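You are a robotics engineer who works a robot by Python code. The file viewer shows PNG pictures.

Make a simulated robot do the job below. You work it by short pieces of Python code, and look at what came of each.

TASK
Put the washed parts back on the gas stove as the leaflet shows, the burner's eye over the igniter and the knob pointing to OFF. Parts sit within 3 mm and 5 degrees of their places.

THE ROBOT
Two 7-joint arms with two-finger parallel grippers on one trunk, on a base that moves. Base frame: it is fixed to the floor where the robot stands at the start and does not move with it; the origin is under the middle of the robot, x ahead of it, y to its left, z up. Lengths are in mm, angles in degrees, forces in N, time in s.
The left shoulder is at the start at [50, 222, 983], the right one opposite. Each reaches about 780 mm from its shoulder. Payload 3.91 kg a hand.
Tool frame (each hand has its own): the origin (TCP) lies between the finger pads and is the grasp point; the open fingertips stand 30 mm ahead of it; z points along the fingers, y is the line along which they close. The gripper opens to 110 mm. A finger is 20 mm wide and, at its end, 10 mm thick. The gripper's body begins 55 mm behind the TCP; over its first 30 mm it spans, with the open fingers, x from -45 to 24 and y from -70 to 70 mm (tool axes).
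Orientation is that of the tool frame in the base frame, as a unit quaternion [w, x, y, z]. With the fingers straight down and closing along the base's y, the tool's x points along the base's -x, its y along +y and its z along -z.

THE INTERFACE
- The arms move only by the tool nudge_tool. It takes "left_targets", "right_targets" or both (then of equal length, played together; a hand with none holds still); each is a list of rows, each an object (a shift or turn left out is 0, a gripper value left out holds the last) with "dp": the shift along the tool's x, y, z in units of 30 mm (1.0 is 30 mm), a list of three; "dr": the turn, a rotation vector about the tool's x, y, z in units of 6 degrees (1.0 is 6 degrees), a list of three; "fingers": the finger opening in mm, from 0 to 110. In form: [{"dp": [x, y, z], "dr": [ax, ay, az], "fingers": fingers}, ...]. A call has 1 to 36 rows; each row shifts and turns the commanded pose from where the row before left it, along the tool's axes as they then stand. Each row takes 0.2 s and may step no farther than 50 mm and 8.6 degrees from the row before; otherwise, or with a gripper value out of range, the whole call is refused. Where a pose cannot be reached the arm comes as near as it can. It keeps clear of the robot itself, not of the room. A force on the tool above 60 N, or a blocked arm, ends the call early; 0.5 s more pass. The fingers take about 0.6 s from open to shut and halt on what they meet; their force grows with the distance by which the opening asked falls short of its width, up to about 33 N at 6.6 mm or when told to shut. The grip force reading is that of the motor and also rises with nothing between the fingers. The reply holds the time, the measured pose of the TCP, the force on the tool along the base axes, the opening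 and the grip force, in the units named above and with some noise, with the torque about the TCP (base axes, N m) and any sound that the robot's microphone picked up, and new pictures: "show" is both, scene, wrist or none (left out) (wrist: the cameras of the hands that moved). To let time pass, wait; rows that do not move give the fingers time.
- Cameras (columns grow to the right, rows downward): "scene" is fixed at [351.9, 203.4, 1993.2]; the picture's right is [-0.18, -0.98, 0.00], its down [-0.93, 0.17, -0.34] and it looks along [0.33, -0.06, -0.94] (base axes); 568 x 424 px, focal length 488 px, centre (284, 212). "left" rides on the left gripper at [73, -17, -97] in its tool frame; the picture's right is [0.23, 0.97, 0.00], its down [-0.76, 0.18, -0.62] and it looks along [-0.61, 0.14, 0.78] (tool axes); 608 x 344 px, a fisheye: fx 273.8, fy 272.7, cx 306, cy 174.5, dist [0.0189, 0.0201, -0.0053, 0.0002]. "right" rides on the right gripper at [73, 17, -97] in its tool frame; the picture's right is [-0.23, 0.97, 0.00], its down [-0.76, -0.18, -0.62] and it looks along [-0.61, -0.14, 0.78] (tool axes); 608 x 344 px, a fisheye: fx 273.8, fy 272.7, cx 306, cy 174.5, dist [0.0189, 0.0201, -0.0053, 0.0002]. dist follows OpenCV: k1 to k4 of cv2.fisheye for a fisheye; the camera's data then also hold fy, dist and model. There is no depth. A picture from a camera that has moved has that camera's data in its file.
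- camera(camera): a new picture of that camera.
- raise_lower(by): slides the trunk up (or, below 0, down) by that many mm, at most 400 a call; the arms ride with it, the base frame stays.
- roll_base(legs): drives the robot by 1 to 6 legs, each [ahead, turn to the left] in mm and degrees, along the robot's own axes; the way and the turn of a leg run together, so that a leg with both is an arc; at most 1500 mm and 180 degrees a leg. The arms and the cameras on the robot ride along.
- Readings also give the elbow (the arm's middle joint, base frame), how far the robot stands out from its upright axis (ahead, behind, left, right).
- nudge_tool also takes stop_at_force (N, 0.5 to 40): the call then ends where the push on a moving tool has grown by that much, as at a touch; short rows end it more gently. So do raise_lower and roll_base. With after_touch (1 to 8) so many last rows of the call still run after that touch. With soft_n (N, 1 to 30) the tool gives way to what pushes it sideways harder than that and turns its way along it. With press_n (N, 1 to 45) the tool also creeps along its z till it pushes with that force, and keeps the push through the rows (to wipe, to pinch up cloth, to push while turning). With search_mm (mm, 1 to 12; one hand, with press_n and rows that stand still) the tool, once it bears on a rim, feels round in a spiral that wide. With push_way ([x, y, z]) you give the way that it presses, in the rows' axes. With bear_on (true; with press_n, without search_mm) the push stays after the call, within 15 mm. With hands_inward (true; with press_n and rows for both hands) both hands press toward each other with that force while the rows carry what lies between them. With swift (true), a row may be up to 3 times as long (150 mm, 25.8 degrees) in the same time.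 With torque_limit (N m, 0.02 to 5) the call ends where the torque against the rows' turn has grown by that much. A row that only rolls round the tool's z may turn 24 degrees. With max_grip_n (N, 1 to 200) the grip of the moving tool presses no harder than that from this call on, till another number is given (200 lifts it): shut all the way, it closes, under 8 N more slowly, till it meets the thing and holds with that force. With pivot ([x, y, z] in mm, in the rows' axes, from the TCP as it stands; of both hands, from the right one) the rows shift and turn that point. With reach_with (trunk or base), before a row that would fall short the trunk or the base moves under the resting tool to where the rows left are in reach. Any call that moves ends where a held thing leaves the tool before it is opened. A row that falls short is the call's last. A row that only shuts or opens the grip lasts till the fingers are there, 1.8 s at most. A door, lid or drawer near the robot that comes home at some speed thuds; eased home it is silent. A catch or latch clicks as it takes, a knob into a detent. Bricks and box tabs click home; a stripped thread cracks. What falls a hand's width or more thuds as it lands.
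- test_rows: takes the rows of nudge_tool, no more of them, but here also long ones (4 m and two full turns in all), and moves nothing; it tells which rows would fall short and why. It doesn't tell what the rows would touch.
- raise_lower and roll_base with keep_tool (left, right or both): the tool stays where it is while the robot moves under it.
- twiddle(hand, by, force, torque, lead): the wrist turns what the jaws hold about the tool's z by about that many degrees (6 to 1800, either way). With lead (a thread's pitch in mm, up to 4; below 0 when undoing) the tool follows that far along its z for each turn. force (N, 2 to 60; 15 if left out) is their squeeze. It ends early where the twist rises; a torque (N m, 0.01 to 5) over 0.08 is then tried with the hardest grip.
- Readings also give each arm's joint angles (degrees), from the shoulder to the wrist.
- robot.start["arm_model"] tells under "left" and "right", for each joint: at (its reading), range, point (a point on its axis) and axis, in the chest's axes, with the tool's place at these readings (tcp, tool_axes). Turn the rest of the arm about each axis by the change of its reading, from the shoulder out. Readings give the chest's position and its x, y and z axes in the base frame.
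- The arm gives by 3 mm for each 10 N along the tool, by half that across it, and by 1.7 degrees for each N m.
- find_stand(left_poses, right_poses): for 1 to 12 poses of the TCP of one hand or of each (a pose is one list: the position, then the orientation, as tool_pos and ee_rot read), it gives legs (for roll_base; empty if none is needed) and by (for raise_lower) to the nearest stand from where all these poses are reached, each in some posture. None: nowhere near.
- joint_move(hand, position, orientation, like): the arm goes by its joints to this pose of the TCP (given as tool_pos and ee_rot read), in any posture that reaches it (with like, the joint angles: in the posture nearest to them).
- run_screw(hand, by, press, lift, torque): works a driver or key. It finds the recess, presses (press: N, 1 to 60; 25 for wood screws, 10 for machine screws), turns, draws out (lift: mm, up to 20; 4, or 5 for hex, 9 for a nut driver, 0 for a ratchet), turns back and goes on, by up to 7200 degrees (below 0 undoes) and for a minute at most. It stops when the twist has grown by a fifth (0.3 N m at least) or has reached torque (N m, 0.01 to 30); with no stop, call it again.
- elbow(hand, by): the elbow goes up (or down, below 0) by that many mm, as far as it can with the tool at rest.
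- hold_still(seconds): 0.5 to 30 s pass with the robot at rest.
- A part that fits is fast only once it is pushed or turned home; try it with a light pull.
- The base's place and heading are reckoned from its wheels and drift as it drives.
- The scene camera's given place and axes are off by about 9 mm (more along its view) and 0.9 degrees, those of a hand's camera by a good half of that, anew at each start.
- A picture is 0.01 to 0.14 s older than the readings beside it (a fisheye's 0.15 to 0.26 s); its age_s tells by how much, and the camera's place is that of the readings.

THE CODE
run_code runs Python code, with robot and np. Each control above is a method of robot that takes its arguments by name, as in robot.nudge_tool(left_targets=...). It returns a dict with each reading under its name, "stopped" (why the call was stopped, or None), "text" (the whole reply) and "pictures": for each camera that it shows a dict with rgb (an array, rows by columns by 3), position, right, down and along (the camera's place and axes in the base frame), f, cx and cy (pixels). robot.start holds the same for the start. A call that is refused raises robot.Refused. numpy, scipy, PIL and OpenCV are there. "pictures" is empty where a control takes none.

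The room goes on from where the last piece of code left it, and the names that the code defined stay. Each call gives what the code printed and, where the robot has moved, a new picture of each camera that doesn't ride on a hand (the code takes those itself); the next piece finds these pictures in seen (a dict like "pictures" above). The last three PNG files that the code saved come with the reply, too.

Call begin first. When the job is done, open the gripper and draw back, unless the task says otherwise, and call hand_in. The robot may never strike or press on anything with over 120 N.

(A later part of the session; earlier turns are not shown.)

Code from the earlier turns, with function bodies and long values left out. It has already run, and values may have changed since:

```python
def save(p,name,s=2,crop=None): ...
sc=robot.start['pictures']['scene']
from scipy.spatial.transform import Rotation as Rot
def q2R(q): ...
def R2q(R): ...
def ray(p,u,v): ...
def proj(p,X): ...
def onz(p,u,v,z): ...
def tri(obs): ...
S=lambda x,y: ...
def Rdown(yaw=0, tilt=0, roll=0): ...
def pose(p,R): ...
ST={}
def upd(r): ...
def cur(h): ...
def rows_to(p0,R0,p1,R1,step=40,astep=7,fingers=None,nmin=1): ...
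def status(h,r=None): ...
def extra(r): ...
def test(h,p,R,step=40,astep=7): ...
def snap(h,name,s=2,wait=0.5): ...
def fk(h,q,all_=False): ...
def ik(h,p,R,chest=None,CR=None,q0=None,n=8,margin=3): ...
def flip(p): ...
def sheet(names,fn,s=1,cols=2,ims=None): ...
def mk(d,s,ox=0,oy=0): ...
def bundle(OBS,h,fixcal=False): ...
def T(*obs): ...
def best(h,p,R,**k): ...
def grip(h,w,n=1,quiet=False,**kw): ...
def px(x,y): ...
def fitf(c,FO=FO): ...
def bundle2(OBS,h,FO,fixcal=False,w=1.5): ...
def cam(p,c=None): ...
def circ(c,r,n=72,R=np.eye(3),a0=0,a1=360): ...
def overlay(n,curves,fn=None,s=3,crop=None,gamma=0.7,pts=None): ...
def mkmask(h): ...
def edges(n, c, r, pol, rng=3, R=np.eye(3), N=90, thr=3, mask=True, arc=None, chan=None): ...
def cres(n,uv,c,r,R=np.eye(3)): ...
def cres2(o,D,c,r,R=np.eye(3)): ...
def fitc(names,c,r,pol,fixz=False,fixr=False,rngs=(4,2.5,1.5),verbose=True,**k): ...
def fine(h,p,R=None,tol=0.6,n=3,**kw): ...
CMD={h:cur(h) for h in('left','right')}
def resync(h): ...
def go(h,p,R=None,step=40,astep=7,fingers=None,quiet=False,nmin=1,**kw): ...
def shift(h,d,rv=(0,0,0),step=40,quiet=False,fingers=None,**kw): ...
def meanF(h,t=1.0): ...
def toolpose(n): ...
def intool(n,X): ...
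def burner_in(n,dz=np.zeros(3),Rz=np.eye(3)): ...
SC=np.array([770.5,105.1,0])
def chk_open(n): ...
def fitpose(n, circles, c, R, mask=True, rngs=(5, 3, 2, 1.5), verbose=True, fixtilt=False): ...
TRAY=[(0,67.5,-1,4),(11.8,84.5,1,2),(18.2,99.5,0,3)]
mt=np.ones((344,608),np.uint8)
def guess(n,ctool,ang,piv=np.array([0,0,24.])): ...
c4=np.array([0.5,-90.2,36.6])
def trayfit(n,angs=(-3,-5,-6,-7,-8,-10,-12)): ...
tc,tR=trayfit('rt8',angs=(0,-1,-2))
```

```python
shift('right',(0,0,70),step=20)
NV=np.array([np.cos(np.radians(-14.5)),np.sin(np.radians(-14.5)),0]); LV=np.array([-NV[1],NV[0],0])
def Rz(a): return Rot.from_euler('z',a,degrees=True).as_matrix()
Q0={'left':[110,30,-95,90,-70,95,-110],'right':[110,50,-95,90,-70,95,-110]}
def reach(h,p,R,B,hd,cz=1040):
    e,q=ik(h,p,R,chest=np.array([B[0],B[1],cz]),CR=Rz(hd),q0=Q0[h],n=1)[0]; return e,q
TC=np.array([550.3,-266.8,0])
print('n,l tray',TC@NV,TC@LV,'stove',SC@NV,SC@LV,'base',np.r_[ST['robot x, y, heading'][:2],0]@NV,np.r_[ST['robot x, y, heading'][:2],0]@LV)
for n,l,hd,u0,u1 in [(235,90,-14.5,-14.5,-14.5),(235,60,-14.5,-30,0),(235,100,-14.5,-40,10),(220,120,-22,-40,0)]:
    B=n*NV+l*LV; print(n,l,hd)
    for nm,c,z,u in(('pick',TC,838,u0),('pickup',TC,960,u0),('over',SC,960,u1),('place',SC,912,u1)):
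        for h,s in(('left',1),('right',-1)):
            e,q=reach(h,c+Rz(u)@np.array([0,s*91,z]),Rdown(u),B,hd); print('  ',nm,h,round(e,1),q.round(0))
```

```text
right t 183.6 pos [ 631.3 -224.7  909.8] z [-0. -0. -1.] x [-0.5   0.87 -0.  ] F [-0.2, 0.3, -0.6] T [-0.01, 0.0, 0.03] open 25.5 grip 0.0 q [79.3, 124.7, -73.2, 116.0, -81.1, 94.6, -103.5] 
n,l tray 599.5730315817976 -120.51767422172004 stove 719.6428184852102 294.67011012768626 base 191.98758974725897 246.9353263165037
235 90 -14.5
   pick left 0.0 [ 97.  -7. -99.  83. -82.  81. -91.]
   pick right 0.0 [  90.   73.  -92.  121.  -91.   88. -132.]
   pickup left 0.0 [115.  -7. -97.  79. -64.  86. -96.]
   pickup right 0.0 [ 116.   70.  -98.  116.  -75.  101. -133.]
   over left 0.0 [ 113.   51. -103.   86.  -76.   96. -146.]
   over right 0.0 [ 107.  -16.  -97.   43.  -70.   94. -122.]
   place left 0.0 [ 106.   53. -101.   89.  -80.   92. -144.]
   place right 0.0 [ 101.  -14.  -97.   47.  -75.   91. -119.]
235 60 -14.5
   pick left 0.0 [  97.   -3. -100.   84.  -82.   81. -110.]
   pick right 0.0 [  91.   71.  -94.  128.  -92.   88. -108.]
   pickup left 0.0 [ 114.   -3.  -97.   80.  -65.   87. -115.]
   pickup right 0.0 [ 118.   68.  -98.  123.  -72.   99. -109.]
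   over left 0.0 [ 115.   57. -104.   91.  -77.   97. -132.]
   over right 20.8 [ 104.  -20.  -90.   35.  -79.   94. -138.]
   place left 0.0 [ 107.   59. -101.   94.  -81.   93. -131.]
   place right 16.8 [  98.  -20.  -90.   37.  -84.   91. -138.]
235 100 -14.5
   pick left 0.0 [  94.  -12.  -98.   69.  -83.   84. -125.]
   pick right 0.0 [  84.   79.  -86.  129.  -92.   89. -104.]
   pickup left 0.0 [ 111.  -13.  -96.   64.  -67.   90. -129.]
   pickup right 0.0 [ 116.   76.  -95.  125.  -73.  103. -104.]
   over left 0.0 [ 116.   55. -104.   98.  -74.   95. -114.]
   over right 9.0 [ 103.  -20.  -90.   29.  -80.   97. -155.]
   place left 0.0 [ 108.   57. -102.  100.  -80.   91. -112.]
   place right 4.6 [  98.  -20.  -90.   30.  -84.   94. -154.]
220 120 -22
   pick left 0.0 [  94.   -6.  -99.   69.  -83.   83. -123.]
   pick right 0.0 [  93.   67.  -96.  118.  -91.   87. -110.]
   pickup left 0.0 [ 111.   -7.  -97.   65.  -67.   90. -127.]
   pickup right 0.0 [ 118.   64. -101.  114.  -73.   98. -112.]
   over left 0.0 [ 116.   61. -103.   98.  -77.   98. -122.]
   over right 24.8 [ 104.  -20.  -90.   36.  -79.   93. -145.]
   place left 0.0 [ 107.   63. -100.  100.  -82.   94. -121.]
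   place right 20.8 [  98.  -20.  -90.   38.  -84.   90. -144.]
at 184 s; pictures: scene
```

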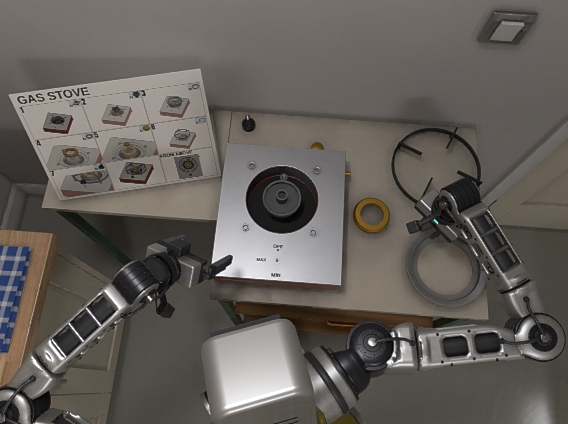

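```python
def base(): 
    x,y,h=ST['robot x, y, heading']; return np.array([x,y,0.]),h
def home(h,ahead=430,side=190,z=1030):
    B,hd=base(); s=1 if h=='left' else -1
    return go(h,B+Rz(hd)@np.array([ahead,s*side,z]),Rdown(hd),fingers=110)
def roll(legs,**kw):
    r=upd(robot.roll_base(legs=legs,**kw)); extra(r); resync('left'); resync('right'); B,hd=base()
    print('base',B[:2],hd,'n,l',round(B@NV,1),round(B@LV,1),'chest z',ST['chest position'][2],r['stopped']); return r
go('right',(660,-150,1000),Rdown(0,0,30)); home('right'); 
go('left',(600,380,1040),Rdown(-20,15,-10)); home('left')
print(ST['left_elbow'],ST['right_elbow'],ST['stands out'])
roll([[-225,0]])
B,hd=base(); roll([[0,-14.5-hd]])
```

```text
right t 184.9 pos [ 661.5 -148.5 1002.6] z [ 0.  0. -1.] x [-0.87  0.5  -0.  ] F [0.5, 0.4, -0.9] T [-0.02, 0.0, 0.03] open 25.5 grip 0.0 q [64.1, 112.0, -41.2, 114.1, -70.6, 107.8, -116.8] 
right t 187.4 pos [ 714.7  188.5 1027.6] z [-0. -0. -1.] x [-0.92 -0.4   0.  ] F [0.5, 0.0, -0.2] T [-0.03, 0.0, 0.02] open 109.7 grip 0.2 q [-39.9, 142.4, 55.7, 97.4, -52.5, 87.1, -132.9] 
left t 188.8 pos [ 600.3  378.  1039.8] z [ 0.25 -0.09 -0.96] x [-0.95  0.16 -0.26] F [0.0, 0.8, 0.2] T [-0.01, -0.03, 0.01] open 109.9 grip 0.0 q [115.2, 26.7, -83.9, 103.8, -72.9, 88.4, -133.6] 
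left t 190.5 pos [ 564.5  540.7 1031.2] z [ 0. -0. -1.] x [-0.91 -0.41 -0.  ] F [-0.2, -0.7, -0.4] T [0.02, -0.02, 0.0] open 109.9 grip 0.0 q [117.3, 42.7, -92.7, 95.8, -68.1, 103.3, -124.7] 
[319.0, 672.0, 1148.9] [603.1, -79.1, 1219.1] [478.0, 293.0, 473.0, 465.0]
base [ 41.8 101.9] 23.7 n,l 15.0 109.1 chest z 1040.3 None
base [41.  98.9] -13.5 n,l 14.9 106.0 chest z 1040.2 None
at 194 s; pictures: scene
```

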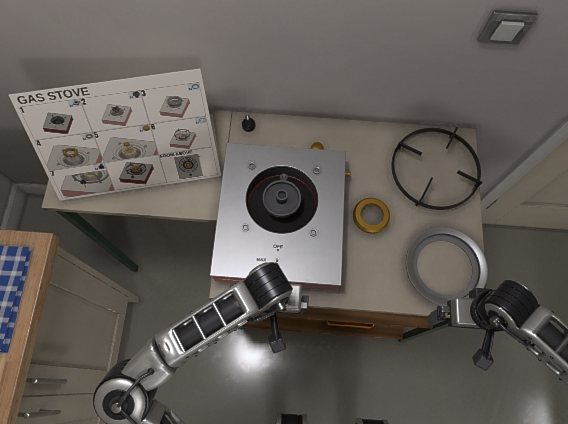

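```python
B,hd=base(); p=B+Rz(hd)@np.array([430,-190,1030]); 
try:
    r=upd(robot.joint_move(hand='right',position=[float(x) for x in p],orientation=R2q(Rdown(hd)),like=[117,43,-93,96,-68,103,-125])); extra(r); resync('right'); status('right',r)
except robot.Refused as e: print(e)
print(ST['right_elbow'],ST['chest position'])
```

```text
right t 199.8 pos [ 415.4 -186.7 1030.2] z [ 0.  0. -1.] x [-0.97  0.24  0.  ] F [0.5, -0.4, 0.2] T [0.03, 0.03, 0.02] open 109.7 grip 0.0 q [114.4, 42.7, -88.9, 96.0, -69.7, 105.2, -123.7] 
[201.0, -358.8, 1136.8] [41.9, 99.6, 1040.2]
at 200 s; pictures: scene
```

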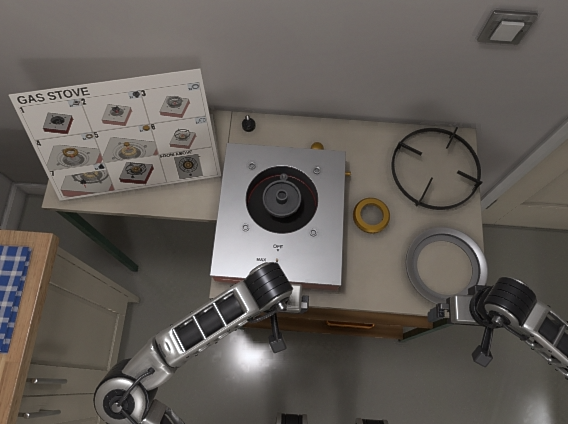

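```python
for u,v in((292,414),(372,419)):
    X=onz(sc,u,v,400)+(-4,-27,0); print('knee n',X@NV-base()[0]@NV,X)
X=onz(cam('rt1'),122/2,335/2,801); Y=onz(cam('rt1'),500/2,408/2,801); print('table edge n',X@NV,Y@NV)
roll([[215,0]])
snap('left','la0',s=2); snap('right','ra0',s=2)
```

```text
knee n 204.17878097091608 [269.28 166.13 400.  ]
knee n 207.97534661119116 [212.57 -68.33 400.  ]
table edge n 480.7105354568123 478.8888750878501
base [219.8  58.5] -13.5 n,l 198.2 111.7 chest z 1041.1 stopped in leg 1: the robot was blocked (the scanner: something stands in the base's way); the commanded pose is now the measured one
at 207 s; pictures: scene, la0.png, ra0.png
```

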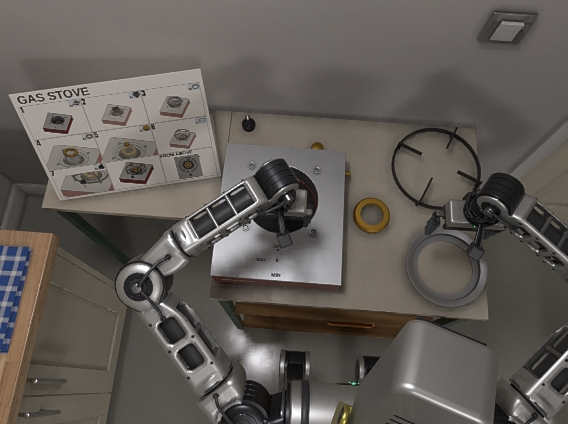

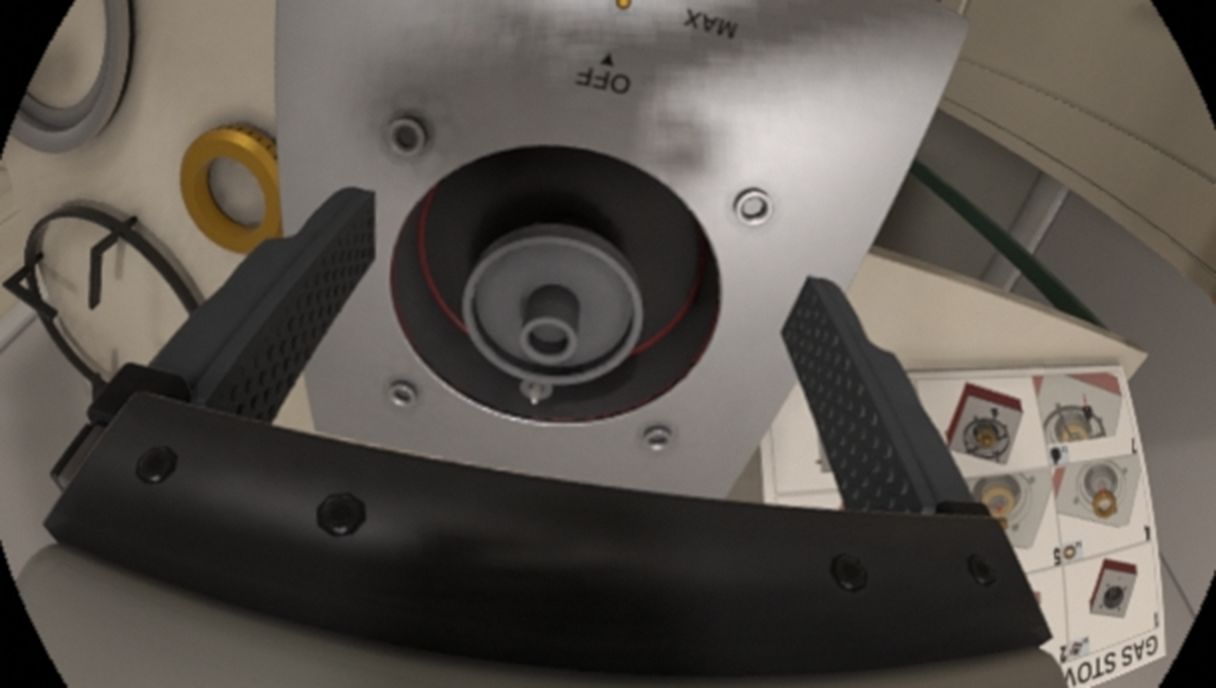

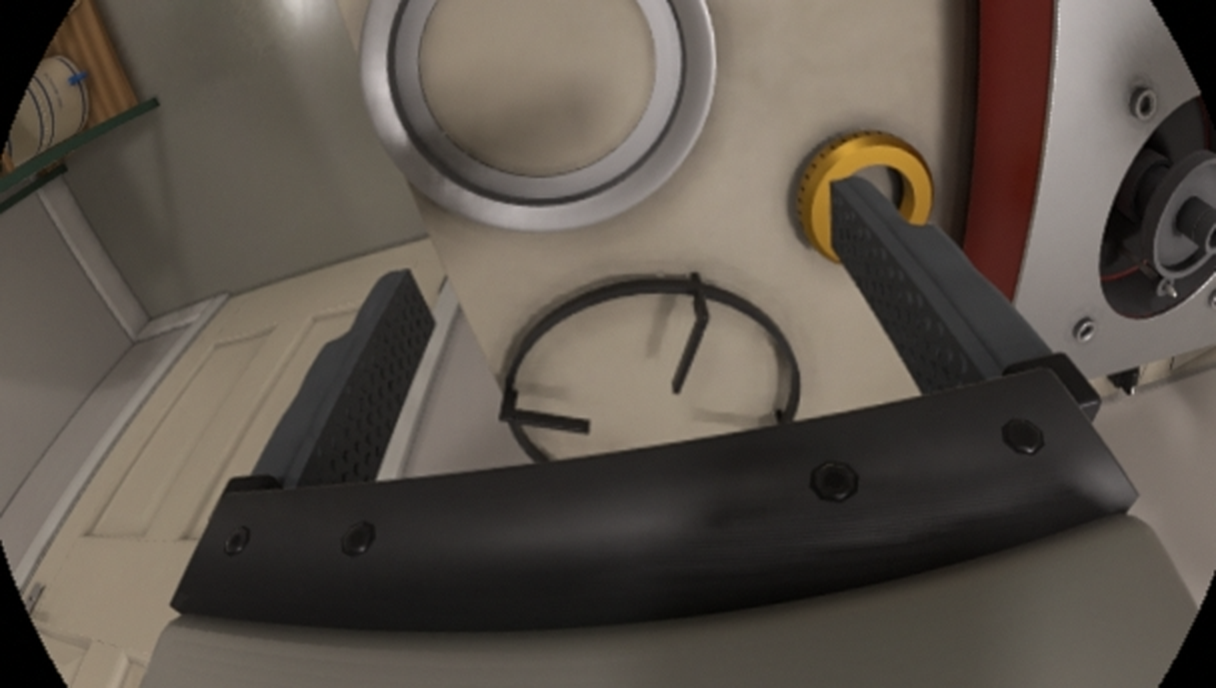

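```python
OP=(np.array([770.5,105.2,884.0]),88.2)
o=fitc(['la0'],*OP,1,fixr=True,rngs=(12,8,4,2,1.5),thr=8)
tc,tR=fitpose('ra0',TRAY,TC+(0,0,801.5),np.eye(3),rngs=(10,6,3,2,1.5),fixtilt=True)
B,hd=base()
for hd,u0,u1 in [(-13.5,-14.5,-14.5),(-13.5,-14.5,-25),(-8,-8,-14.5),(0,0,-5)]:
    print(hd)
    for nm,c,z,u in(('pick',tc*(1,1,0),838,u0),('pickup',tc*(1,1,0),950,u0),('over',o[0]*(1,1,0),950,u1),('place',o[0]*(1,1,0),912,u1)):
        for h,s in(('left',1),('right',-1)):
            e,q=reach(h,c+Rz(u)@np.array([0,s*91,z]),Rdown(u),B,hd); print('  ',nm,h,round(e,1),q.round(0))
```

```text
circle [775.56 113.94 883.5 ] r 88.2 n [90] med 0.25
ra0 c [ 556.56 -259.75  801.19] axis [0.0, 0.0, 1.0] tilt 0.0 | tool c [ 26.16 -40.95 228.67] axis [0.0, 0.004, -1.0] n [54, 79, 69] med 0.28
-13.5
   pick left 0.0 [  94.  -12.  -98.   69.  -83.   83. -101.]
   pick right 0.0 [  91.   70.  -94.  111.  -91.   87. -138.]
   pickup left 0.0 [ 111.  -13.  -97.   65.  -67.   89. -105.]
   pickup right 0.0 [ 114.   68. -100.  108.  -78.   99. -139.]
   over left 0.0 [ 109.   42. -103.   74.  -76.   94. -150.]
   over right 0.0 [ 102.  -20.  -92.   26.  -79.   98. -132.]
   place left 0.0 [ 104.   43. -101.   76.  -80.   91. -149.]
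   place right 0.0 [  99.  -18.  -95.   32.  -79.   93. -130.]
-13.5
   pick left 0.0 [  94.  -12.  -98.   69.  -83.   83. -101.]
   pick right 0.0 [  91.   70.  -94.  111.  -91.   87. -138.]
   pickup left 0.0 [ 111.  -13.  -97.   65.  -67.   89. -105.]
   pickup right 0.0 [ 114.   68. -100.  108.  -78.   99. -139.]
   over left 0.0 [ 107.   39. -100.   68.  -78.   96. -163.]
   over right 0.0 [ 105.  -15.  -97.   38.  -73.   95. -115.]
   place left 0.0 [ 103.   40. -100.   70.  -80.   92. -162.]
   place right 0.0 [ 101.  -14.  -97.   42.  -76.   91. -113.]
-8
   pick left 0.0 [ 93. -19. -97.  64. -84.  84. -97.]
   pick right 0.0 [  86.   78.  -87.  113.  -92.   89. -145.]
   pickup left 0.0 [ 111.  -20.  -95.   60.  -67.   89. -101.]
   pickup right 0.0 [ 112.   75.  -96.  110.  -79.  103. -145.]
   over left 0.0 [ 108.   32. -102.   66.  -75.   94. -153.]
   over right 0.0 [ 105.   -7.  -99.   43.  -72.   94. -124.]
   place left 0.0 [ 103.   33. -101.   68.  -79.   91. -152.]
   place right 0.0 [ 101.   -6.  -98.   47.  -76.   91. -122.]
0
   pick left 29.4 [ 87. -20. -90.  72. -93.  84. -88.]
   pick right 0.0 [  37.   90.  -39.  116.  -91.   88. -154.]
   pickup left 30.2 [109. -20. -90.  69. -71.  85. -91.]
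   pickup right 0.0 [  97.   87.  -78.  113.  -82.  108. -152.]
   over left 0.0 [ 107.   20. -101.   59.  -74.   93. -147.]
   over right 0.0 [ 106.    6. -100.   53.  -73.   93. -128.]
   place left 0.0 [ 102.   22. -101.   62.  -77.   90. -146.]
   place right 0.0 [ 102.    7. -100.   56.  -75.   89. -127.]
at 207 s; pictures: none, as the robot has not moved
```

```python
TC=tc*(1,1,0); SC=o[0]*(1,1,0); U0=-16
def rows_path(h,poses,fingers=None):
    p0,R0=CMD[h]; rows=[]
    for p,R in poses:
        row={'dp':[float(x) for x in R0.T@(p-p0)/30],'dr':[float(x) for x in np.degrees(Rot.from_matrix(R0.T@R).as_rotvec())/6]}
        if fingers is not None: row['fingers']=float(fingers)
        rows.append(row); p0,R0=p,R
    return rows
def lin(h,p,R,n):
    p0,R0=CMD[h]; rv=Rot.from_matrix(R0.T@R).as_rotvec()
    return [(p0+(np.array(p,float)-p0)*i/n,R0@Rot.from_rotvec(rv*i/n).as_matrix()) for i in range(1,n+1)]
def run2(PL_,PR_,fingers=None,testonly=False,quiet=False,**kw):
    a=rows_path('left',PL_,fingers);b=rows_path('right',PR_,fingers)
    if testonly:
        r=robot.test_rows(left_targets=a,right_targets=b); print(r['text']); return r
    r=upd(robot.nudge_tool(left_targets=a,right_targets=b,**kw)); extra(r)
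    for h,P in(('left',PL_),('right',PR_)):
        p,R=P[-1]; pm,Rm=cur(h)
        if r['stopped'] or np.linalg.norm(pm-p)>6: CMD[h]=(pm,Rm); print('resync',h,pm-p)
        else: CMD[h]=(p,R)
        if not quiet or r['stopped']: status(h,r)
    return r
def rigid(d,yaw=0,c=None,n=10,rv=None,**kw):
    if c is None: c=(CMD['left'][0]+CMD['right'][0])/2
    rv=np.radians([0,0,yaw] if rv is None else rv)
    P={h:[(c+np.array(d,float)*i/n+Rot.from_rotvec(rv*i/n).as_matrix()@(CMD[h][0]-c),Rot.from_rotvec(rv*i/n).as_matrix()@CMD[h][1]) for i in range(1,n+1)] for h in('left','right')}
    return run2(P['left'],P['right'],**kw)
GL=TC+Rz(U0)@np.array([0,91,0]); GR=TC+Rz(U0)@np.array([0,-91,0]); Ru=Rdown(U0)
go('right',GR+(0,0,960),Ru,fingers=28)
a=lin('left',GL+(0,0,960),Ru,14); b=lin('right',*CMD['right'],14)
run2(a,b,testonly=True)
run2(a+[(GL+(0,0,z),Ru) for z in(920,880,838)],b+[(GR+(0,0,z),Ru) for z in(920,880,838)],testonly=True)
```

```text
right t 208.2 pos [ 531.7 -350.3  959.4] z [-0.  0. -1.] x [-0.96  0.27  0.  ] F [0.4, -0.7, -0.6] T [-0.01, 0.03, 0.01] open 28.4 grip 0.0 q [107.4, 67.6, -90.2, 106.9, -78.7, 103.4, -137.2] 
every row is in reach
every row is in reach
at 208 s; pictures: scene
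```

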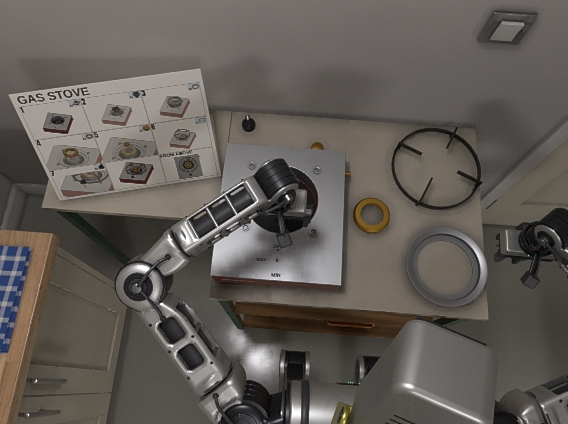

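```python
go('left',GL+(0,0,960),Ru,fingers=28,step=30)
run2(lin('left',GL+(0,0,865),Ru,6),lin('right',GR+(0,0,865),Ru,6))
snap('left','lt0',s=0); snap('right','rt9',s=0)
mtl=np.ones((344,608),np.uint8); mtl[100:,205:400]=0; mtl[195:]=0
mtr=np.ones((344,608),np.uint8); mtr[95:,215:420]=0; mtr[195:]=0
ims=[]
for n,m in(('lt0',mtl),('rt9',mtr)):
    c,R=fitpose(n,TRAY,TC+(0,0,801.5),np.eye(3),mask=m,rngs=(8,5,3,2,1.5),fixtilt=True)
    overlay(n,[circ(c+R[:,2]*dz,r,R=R) for dz,r,_,_ in TRAY],n+'.png',s=2)
print(ST['left_elbow'],ST['right_elbow'])
```

```text
left t 211.1 pos [ 581.8 -171.6  958.2] z [-0.  0. -1.] x [-0.96  0.28  0.  ] F [0.7, 0.2, -0.1] T [-0.02, 0.02, 0.03] open 28.6 grip 0.0 q [109.0, -12.8, -93.2, 63.3, -69.9, 91.9, -106.5] 
left t 212.7 pos [ 581.6 -171.8  865.9] z [-0.  0. -1.] x [-0.96  0.28  0.  ] F [-0.2, -0.2, 0.2] T [0.0, -0.02, 0.01] open 28.6 grip 0.0 q [100.6, -12.4, -100.9, 68.2, -75.2, 81.9, -103.9] 
right t 212.7 pos [ 531.  -346.   866.6] z [-0. -0. -1.] x [-0.96  0.27  0.  ] F [-0.1, 0.8, -1.3] T [-0.01, -0.04, -0.04] open 28.4 grip 0.2 q [98.7, 69.8, -97.4, 111.4, -86.9, 89.8, -136.3] 
lt0 c [ 557.5  -261.72  801.59] axis [0.0, 0.0, 1.0] tilt 0.0 | tool c [ -1.77 -92.9   64.88] axis [0.003, -0.001, -1.0] n [57, 59, 33] med 0.26
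rt9 c [ 557.12 -260.31  800.7 ] axis [0.0, 0.0, 1.0] tilt 0.0 | tool c [-2.52 89.54 66.91] axis [0.003, -0.001, -1.0] n [46, 58, 22] med 0.19
[570.8, 116.8, 1090.6] [268.0, -465.6, 1060.4]
at 214 s; pictures: scene, lt0.png, rt9.png
```

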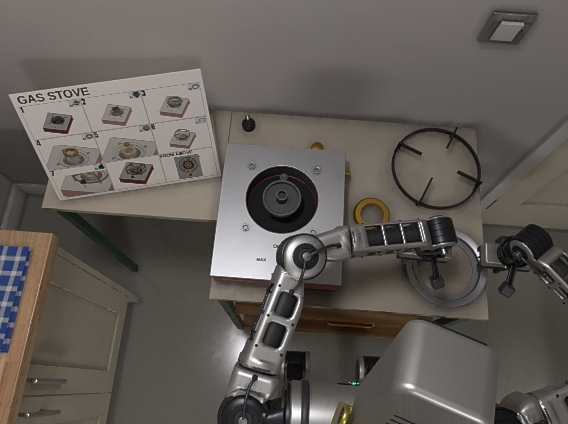

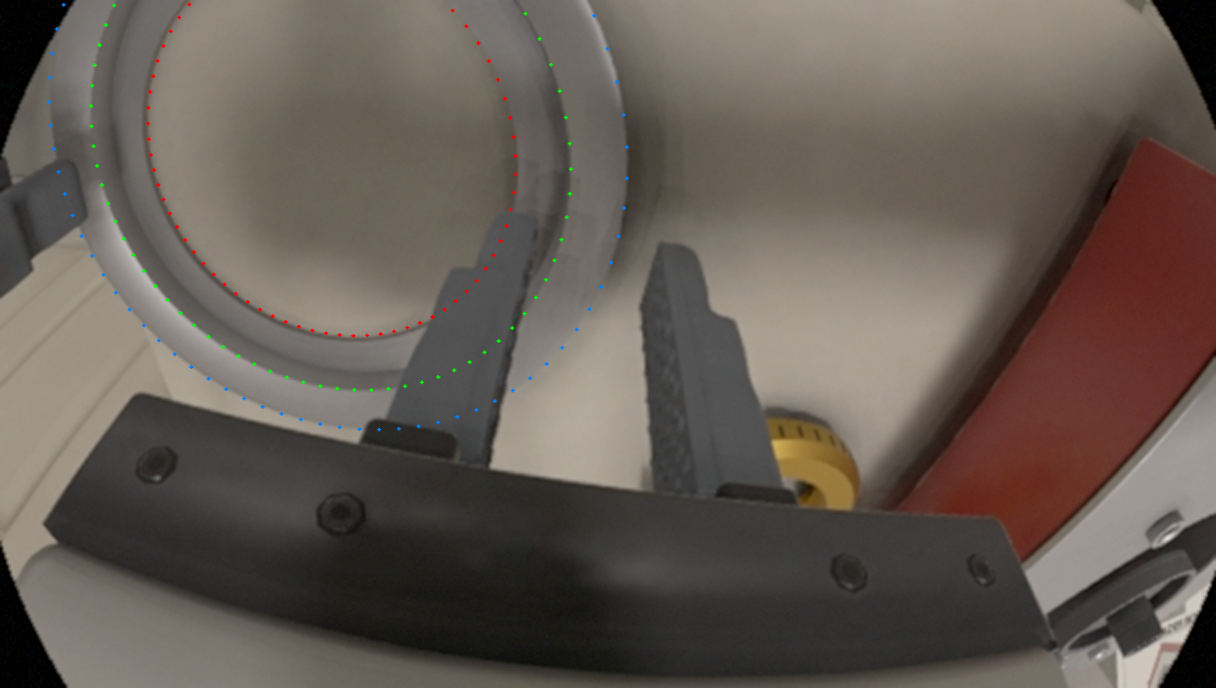

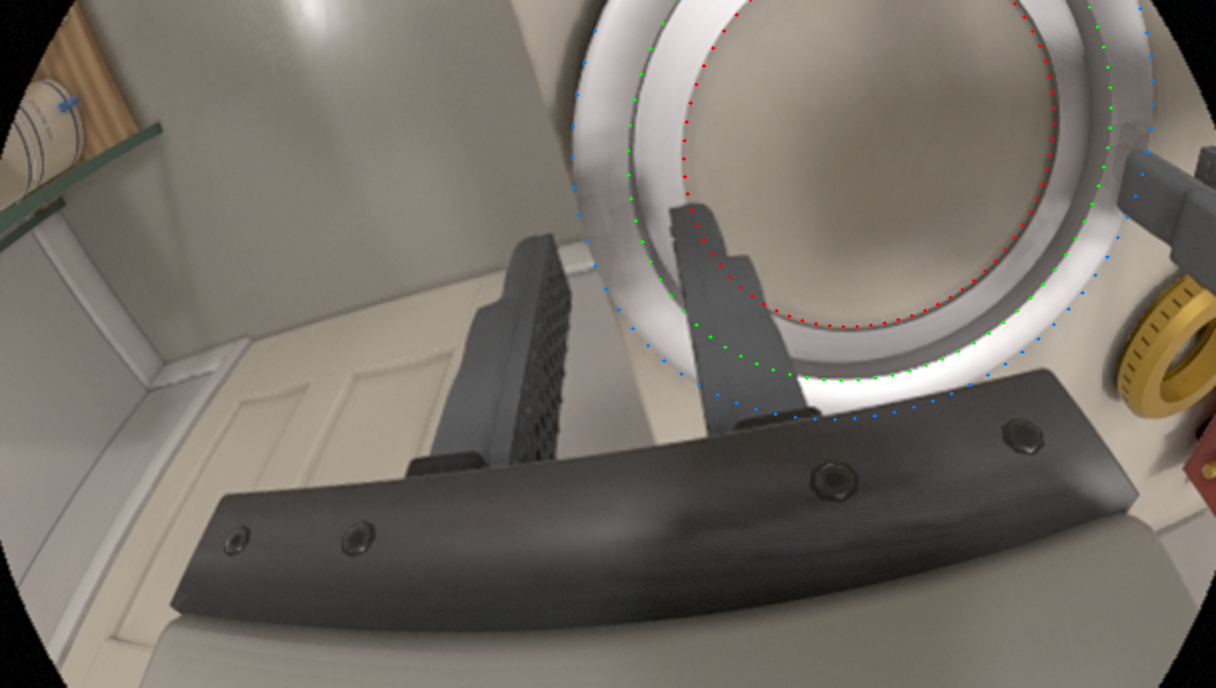

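```python
def tshift2(dl,dr,n=1,**kw):
    return run2(lin('left',CMD['left'][0]+CMD['left'][1]@np.array(dl,float),CMD['left'][1],n),lin('right',CMD['right'][0]+CMD['right'][1]@np.array(dr,float),CMD['right'][1],n),**kw)
def both(w,n=1,**kw):
    r=upd(robot.nudge_tool(left_targets=[{'fingers':float(w)}]*n,right_targets=[{'fingers':float(w)}]*n,**kw)); extra(r); status('left',r); status('right')
def mean2(t=1):
    r=upd(robot.hold_still(seconds=t)); extra(r); print('FL',r['left_mean force'],r['left_ft_torque'],'FR',r['right_mean force'],r['right_ft_torque'],'open',r['left_opening'],r['right_opening']); return np.array(r['left_mean force']),np.array(r['right_mean force'])
tshift2((-1.8,-2.6,10),(-2.5,-0.8,11.5),2,quiet=True)
tshift2((0,0,18),(0,0,18),6,stop_at_force=3)
def tray2(tag,c0,show=False,fixtilt=True,rngs=(5,3,2,1.5)):
    out=[]
    for h,m in(('left',mtl),('right',mtr)):
        n=tag+h[0]; snap(h,n,s=0,wait=0.5 if h=='left' else 0)
        c,R=fitpose(n,TRAY,c0,np.eye(3),mask=m,rngs=rngs,fixtilt=fixtilt); out.append((c,R))
        if show: overlay(n,[circ(c+R[:,2]*dz,r,R=R) for dz,r,_,_ in TRAY],n+'.png',s=2)
    return out
tray2('tg0',TC+(0,0,801.5)); mean2()
```

```text
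left t 216.1 pos [ 582.9 -173.8  838.8] z [-0.  0. -1.] x [-0.96  0.28  0.  ] F [-0.4, 0.2, 1.1] T [0.02, -0.01, -0.01] open 28.6 grip 0.0 q [97.7, -13.4, -102.9, 66.9, -77.0, 79.6, -104.2] 
right t 216.1 pos [ 534.6 -350.   836.5] z [-0. -0. -1.] x [-0.96  0.27  0.  ] F [-0.1, -0.4, -0.8] T [0.01, -0.01, 0.03] open 28.4 grip 0.0 q [94.8, 69.2, -98.9, 110.4, -89.9, 85.6, -136.7] 
tg0l c [ 557.65 -261.1   801.89] axis [0.0, 0.0, 1.0] tilt 0.0 | tool c [  0.41 -90.31  37.79] axis [0.003, -0.001, -1.0] n [58, 30, 19] med 0.26
tg0r c [ 558.01 -261.45  800.59] axis [0.0, 0.0, 1.0] tilt 0.0 | tool c [ 0.9  90.55 36.37] axis [0.002, -0.002, -1.0] n [50, 29, 16] med 0.31
FL [-0.02, -0.07, -0.01] [0.0, 0.01, -0.04] FR [0.12, 0.13, -0.18] [0.02, -0.01, 0.0] open 28.6 28.4
at 218 s; pictures: scene
```

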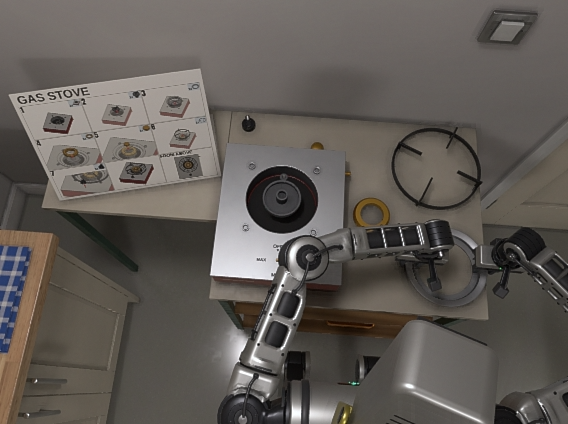

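```python
tshift2((0,0,2.0),(0,0,0.7),1,quiet=True)
both(21); both(0,2,max_grip_n=22); mean2()
tray2('tg1',TC+(0,0,801.5))
rigid((0,0,20),n=6); mean2(2)
o_=tray2('tg2',TC+(0,0,821.5),show=True,fixtilt=False)
```

```text
left t 218.7 pos [ 582.4 -175.2  835.5] z [ 0. -0. -1.] x [-0.96  0.28 -0.  ] F [0.1, 0.1, -0.7] T [-0.01, 0.0, 0.04] open 21.4 grip 0.1 q [97.6, -13.4, -103.2, 67.3, -77.4, 79.2, -103.8] 
right t 218.7 pos [ 533.9 -348.8  835.6] z [-0. -0. -1.] x [-0.96  0.27  0.  ] F [-0.4, -0.1, -0.7] T [0.02, 0.0, 0.01] open 21.0 grip 0.1 q [94.7, 69.2, -98.9, 110.4, -90.0, 85.4, -136.7] 
left t 220.0 pos [ 582.  -174.7  835.4] z [ 0.  0. -1.] x [-0.96  0.28 -0.  ] F [2.0, 3.1, 0.9] T [0.02, 0.07, -0.12] open 16.7 grip 19.6 q [97.6, -13.3, -103.2, 67.4, -77.4, 79.3, -103.9] 
right t 220.0 pos [ 534.2 -350.   835.4] z [-0.01  0.   -1.  ] x [-0.96  0.27  0.01] F [-1.7, -3.4, -0.2] T [0.1, -0.06, 0.15] open 16.7 grip 19.0 q [94.7, 69.4, -98.8, 110.3, -89.8, 85.4, -136.9] 
FL [1.6, 2.72, 0.6] [-0.04, -0.03, -0.09] FR [-0.83, -3.07, 0.33] [0.08, 0.05, 0.16] open 16.7 16.7
tg1l c [ 557.01 -260.66  801.91] axis [0.0, 0.0, 1.0] tilt 0.0 | tool c [  0.82 -89.94  33.85] axis [-0.003, 0.003, -1.0] n [60, 19, 11] med 0.18
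tg1r c [ 558.15 -261.98  800.33] axis [0.0, 0.0, 1.0] tilt 0.0 | tool c [ 0.57 91.1  35.78] axis [0.005, -0.001, -1.0] n [54, 32, 15] med 0.29
left t 223.1 pos [ 582.1 -172.8  855.9] z [ 0.  0. -1.] x [-0.96  0.28 -0.  ] F [0.9, 3.8, 0.0] T [-0.05, 0.03, -0.17] open 16.6 grip 19.0 q [99.5, -12.8, -101.5, 67.8, -76.2, 81.2, -104.1] 
right t 223.1 pos [ 532.7 -349.6  855.4] z [ 0.    0.01 -1.  ] x [-0.96  0.28 -0.  ] F [-0.2, -3.4, -1.3] T [0.08, -0.04, 0.08] open 16.7 grip 19.3 q [96.4, 70.1, -97.2, 111.2, -88.4, 87.8, -136.6] 
FL [0.86, 3.37, -0.66] [-0.11, 0.0, -0.18] FR [-0.79, -3.73, -0.51] [0.12, -0.04, 0.08] open 16.6 16.7
tg2l c [ 555.62 -260.75  822.27] axis [-0.014, -0.017, 1.0] tilt 1.29 | tool c [  1.27 -91.97  34.44] axis [0.007, -0.02, -1.0] n [28, 18] med 0.11
tg2r c [ 556.38 -260.16  820.73] axis [-0.008, 0.001, 1.0] tilt 0.46 | tool c [ 0.8  91.52 35.64] axis [0.004, 0.003, -1.0] n [4, 26, 17] med 0.23
at 226 s; pictures: scene, tg2l.png, tg2r.png
```

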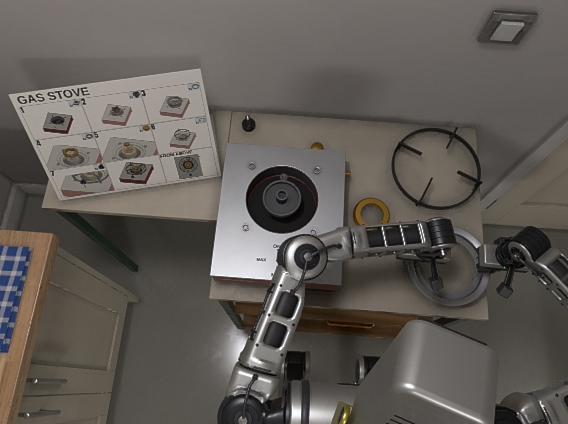

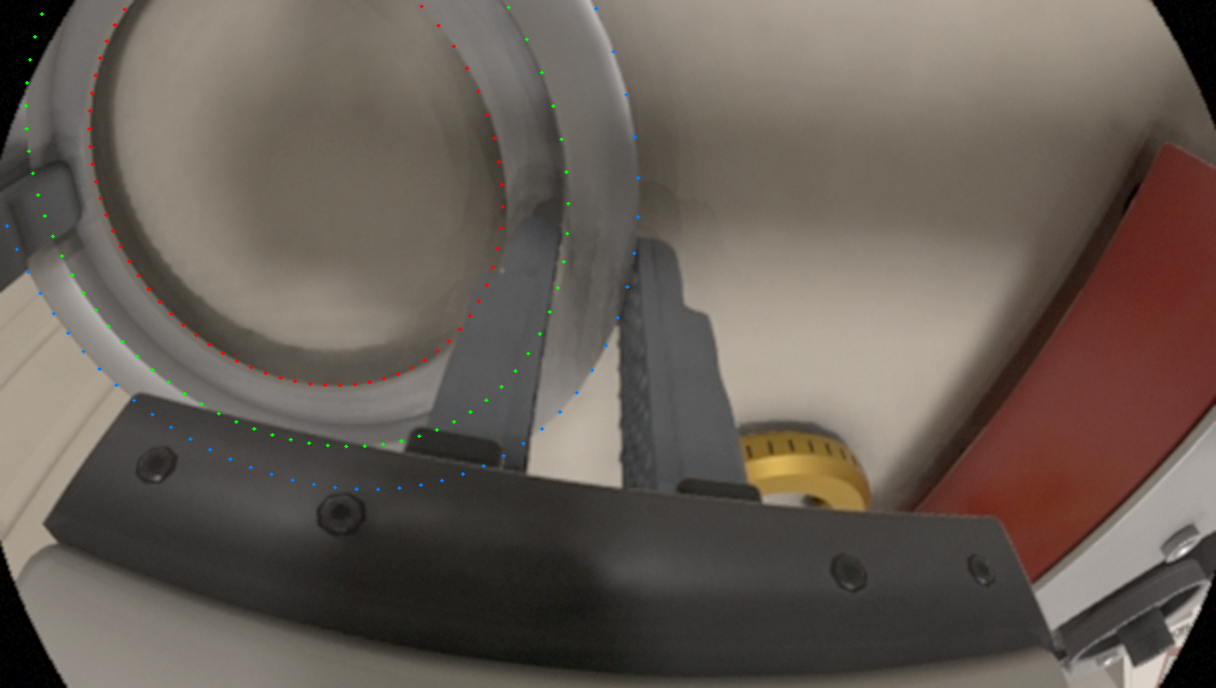

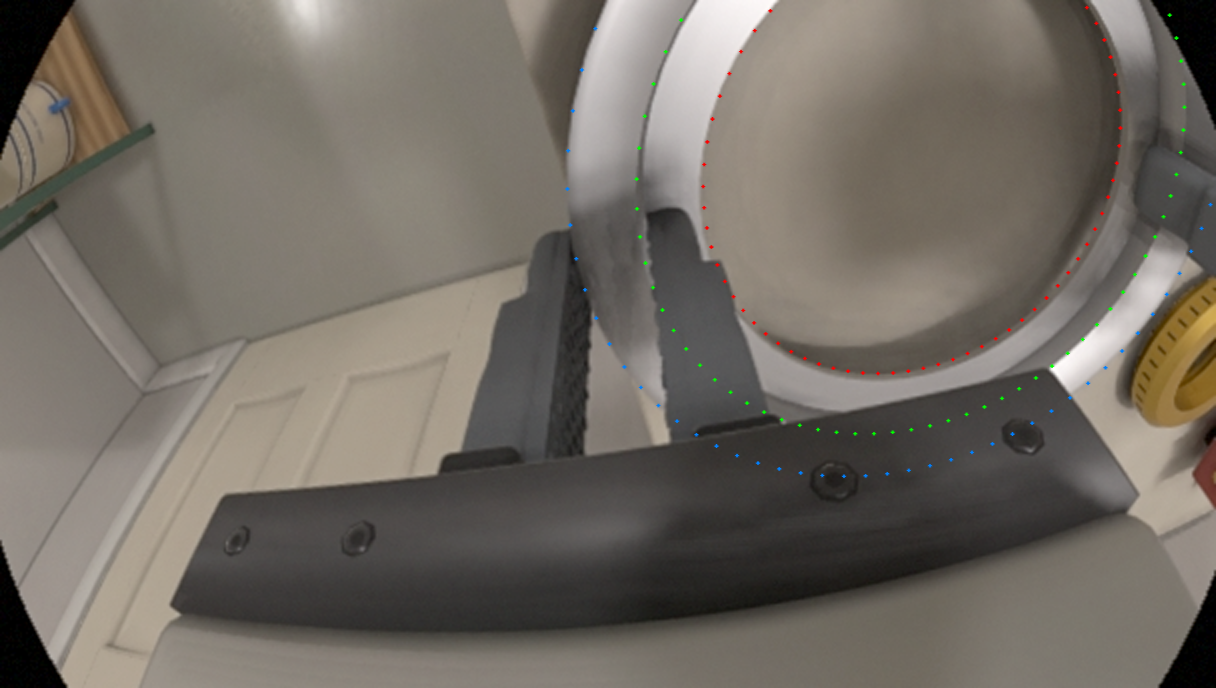

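```python
tshift2((0,0.4,0),(0,-0.4,0),quiet=True)
rigid((0,0,110),n=14); mean2()
mid=(CMD['left'][0]+CMD['right'][0])/2; print(mid)
d=SC-TC
rigid(d,yaw=-8,n=30,testonly=True)
tray2('tg3',TC+(0,0,931.5),show=False)
```

```text
left t 229.0 pos [ 581.5 -173.   965.2] z [ 0. -0. -1.] x [-0.96  0.28 -0.  ] F [0.8, 4.5, 0.7] T [-0.18, 0.05, -0.14] open 16.7 grip 19.3 q [109.8, -13.0, -92.5, 62.9, -69.9, 92.5, -106.8] 
right t 229.0 pos [ 531.5 -348.7  965.6] z [ 0.  0. -1.] x [-0.96  0.27  0.  ] F [-0.5, -4.2, -2.3] T [-0.02, 0.01, 0.1] open 16.7 grip 19.1 q [109.9, 67.1, -91.7, 106.6, -77.8, 103.5, -136.8] 
FL [0.96, 5.06, 0.85] [-0.17, 0.02, -0.19] FR [-0.79, -5.22, -1.8] [-0.06, 0.05, 0.08] open 16.7 16.7
[ 558.16 -261.98  964.9 ]
every row is in reach
tg3l c [ 557.03 -261.39  932.5 ] axis [0.0, 0.0, 1.0] tilt 0.0 | tool c [  0.06 -91.58  33.87] axis [-0.003, -0.001, -1.0] n [44, 27, 19] med 0.17
tg3r c [ 556.2  -260.38  931.09] axis [0.0, 0.0, 1.0] tilt 0.0 | tool c [ 0.17 91.34 36.48] axis [-0.002, -0.001, -1.0] n [45, 25, 19] med 0.27
at 230 s; pictures: scene
```

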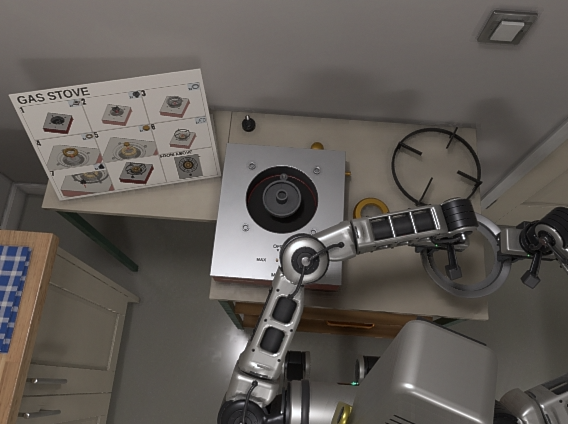

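```python
def relieve(t=0.6):
    a,b=mean2(t); f=(a-b)/2; d=f/6.0; d[2]=f[2]/5
    if np.linalg.norm(f)>1.5: run2(lin('left',CMD['left'][0]+d,CMD['left'][1],1),lin('right',CMD['right'][0]-d,CMD['right'][1],1),quiet=True)
relieve(); mean2(0.6)
for i in range(3):
    r=rigid(d/3,yaw=-8/3,n=12,quiet=(i<2))
    if r['stopped']: break
    relieve()
o_=tray2('tg4',SC+(0,0,931.5),show=True)
```

```text
FL [1.01, 5.57, 0.42] [-0.14, 0.0, -0.17] FR [-1.18, -5.57, -1.32] [-0.05, 0.01, 0.07] open 16.7 16.7
FL [0.51, 1.05, -1.09] [-0.05, -0.01, -0.08] FR [0.03, -1.06, -0.29] [0.11, -0.03, 0.12] open 16.7 16.7
FL [0.8, 1.33, -0.5] [-0.17, -0.02, -0.05] FR [-1.12, -1.43, -0.86] [0.12, 0.02, 0.17] open 16.6 17.0
FL [-0.87, -0.95, -1.05] [-0.08, 0.07, -0.24] FR [1.13, 1.19, 0.34] [0.21, -0.1, 0.12] open 16.6 16.4
left t 242.8 pos [813.2 198.7 968.6] z [ 0.  0. -1.] x [-0.92  0.4  -0.  ] F [1.5, -0.1, -0.5] T [-0.17, -0.04, -0.02] open 16.6 grip 19.3 q [107.8, 38.7, -98.0, 66.9, -78.7, 98.2, -161.8] 
right t 242.8 pos [741.9  29.8 966.1] z [-0.  0. -1.] x [-0.92  0.4   0.  ] F [-1.1, -0.2, -0.8] T [0.09, 0.09, 0.23] open 16.4 grip 19.3 q [104.8, -18.7, -92.2, 30.2, -76.8, 98.4, -120.4] 
FL [1.41, 0.08, -0.31] [-0.2, -0.02, -0.05] FR [-0.96, -0.09, -0.61] [0.18, -0.02, 0.21] open 16.6 16.4
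tg4l c [778.22 114.75 932.5 ] axis [0.0, 0.0, 1.0] tilt 0.0 | tool c [ -1.12 -91.51  35.46] axis [-0.002, 0.001, -1.0] n [60, 32, 16] med 0.22
tg4r c [776.6  115.07 930.89] axis [0.0, 0.0, 1.0] tilt 0.0 | tool c [ 1.47 91.27 35.56] axis [0.001, 0.0, -1.0] n [54, 25, 19] med 0.19
at 244 s; pictures: scene, tg4l.png, tg4r.png
```

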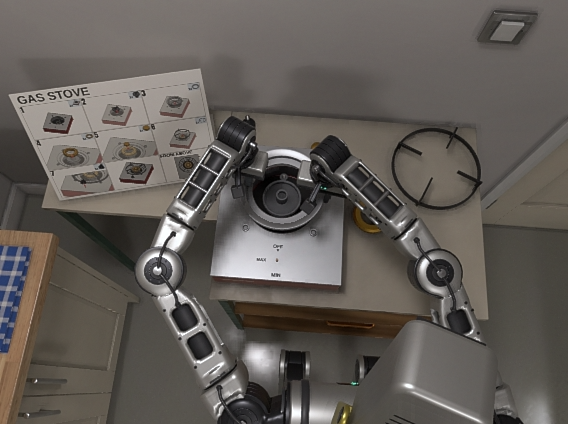

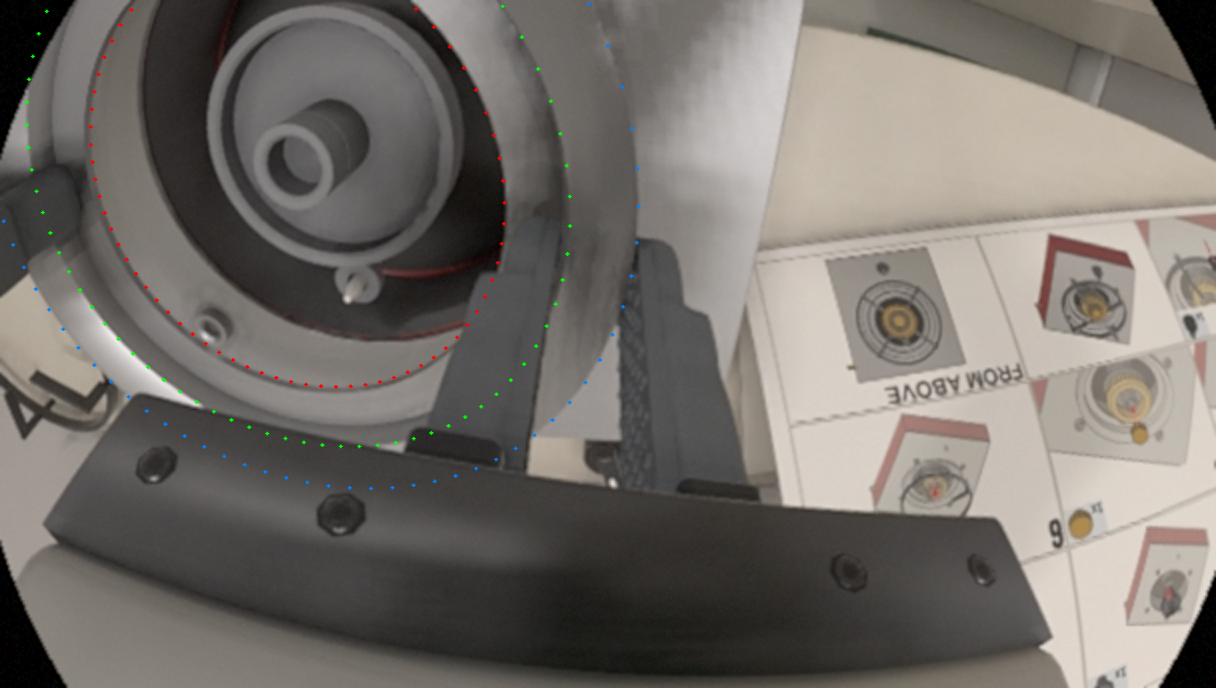

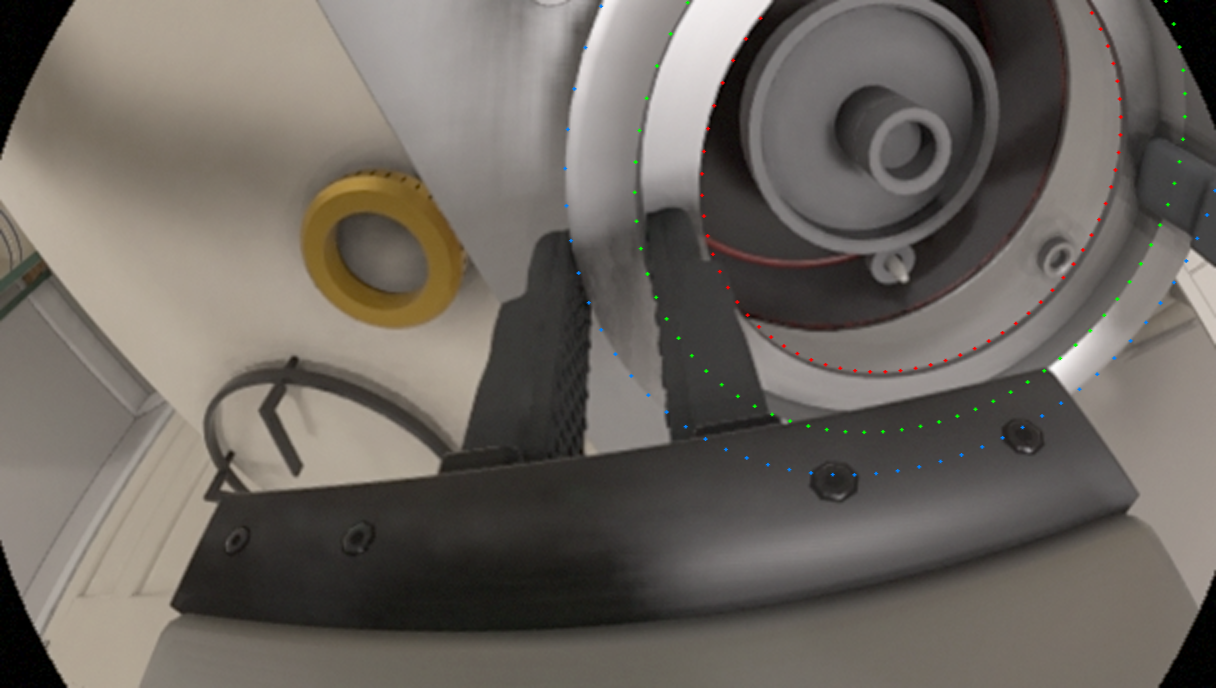

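```python
rigid((-1,-0.5,-35),n=9,stop_at_force=4,quiet=True); relieve()
BURN=[(0,41.7,1,2),(0,46.3,-1,2),(22.3,13.8,-1,2),(22.3,9.8,1,2)]
def rel(tag,z):
    o_=tray2(tag,SC+(0,0,z)); ds=[]
    for (c,R),h in zip(o_,'lr'):
        b,_=fitpose(tag+h,BURN,SC+(0,0,890.5),np.eye(3),mask=None,fixtilt=True,rngs=(4,2,1.5))
        e,er=fitc([tag+h],b+Rz(-14.7)@np.array([57.5,0,-7.3]),9.8,-1,mask=None,fixz=True,rngs=(2,1.5))
        print('  tray-burner',c-b,'eye dist from tray c',np.linalg.norm((e-c)[:2])+er); ds.append(c-b)
        overlay(tag+h,[circ(c,67.5),circ(b,41.7),circ(e,er,30)],tag+h+'.png',s=3,crop=(0,0,400,230) if h=='l' else (208,0,608,230))
    return np.mean(ds,0)
dd=rel('tg5',896.5)
```

```text
FL [1.06, -0.34, -1.07] [-0.11, 0.02, -0.01] FR [-0.72, -0.03, -0.49] [0.14, 0.02, 0.17] open 16.6 17.1
tg5l c [776.02 113.42 895.96] axis [0.0, 0.0, 1.0] tilt 0.0 | tool c [ -0.79 -91.67  36.09] axis [-0.002, -0.001, -1.0] n [32, 13] med 0.28
tg5r c [774.04 114.59 896.07] axis [0.0, 0.0, 1.0] tilt 0.0 | tool c [ 2.06 91.46 35.41] axis [0.0, 0.001, -1.0] n [25, 16] med 0.27
tg5l c [774.64 113.66 890.86] axis [0.0, 0.0, 1.0] tilt 0.0 | tool c [  0.58 -92.    41.18] axis [-0.002, -0.001, -1.0] n [120, 39, 120, 76] med 0.41
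circle [831.79  98.   883.56] r 9.74 n [58] med 0.16
  tray-burner [ 1.38 -0.24  5.1 ] eye dist from tray c 67.60824879010383
tg5r c [773.15 115.78 891.07] axis [0.0, 0.0, 1.0] tilt 0.0 | tool c [ 3.36 92.19 40.42] axis [0.0, 0.001, -1.0] n [119, 41, 120, 54] med 0.33
circle [829.9  101.47 883.77] r 10.02 n [67] med 0.43
  tray-burner [ 0.89 -1.19  5.  ] eye dist from tray c 67.39892299458374
at 247 s; pictures: scene, tg5l.png, tg5r.png
```

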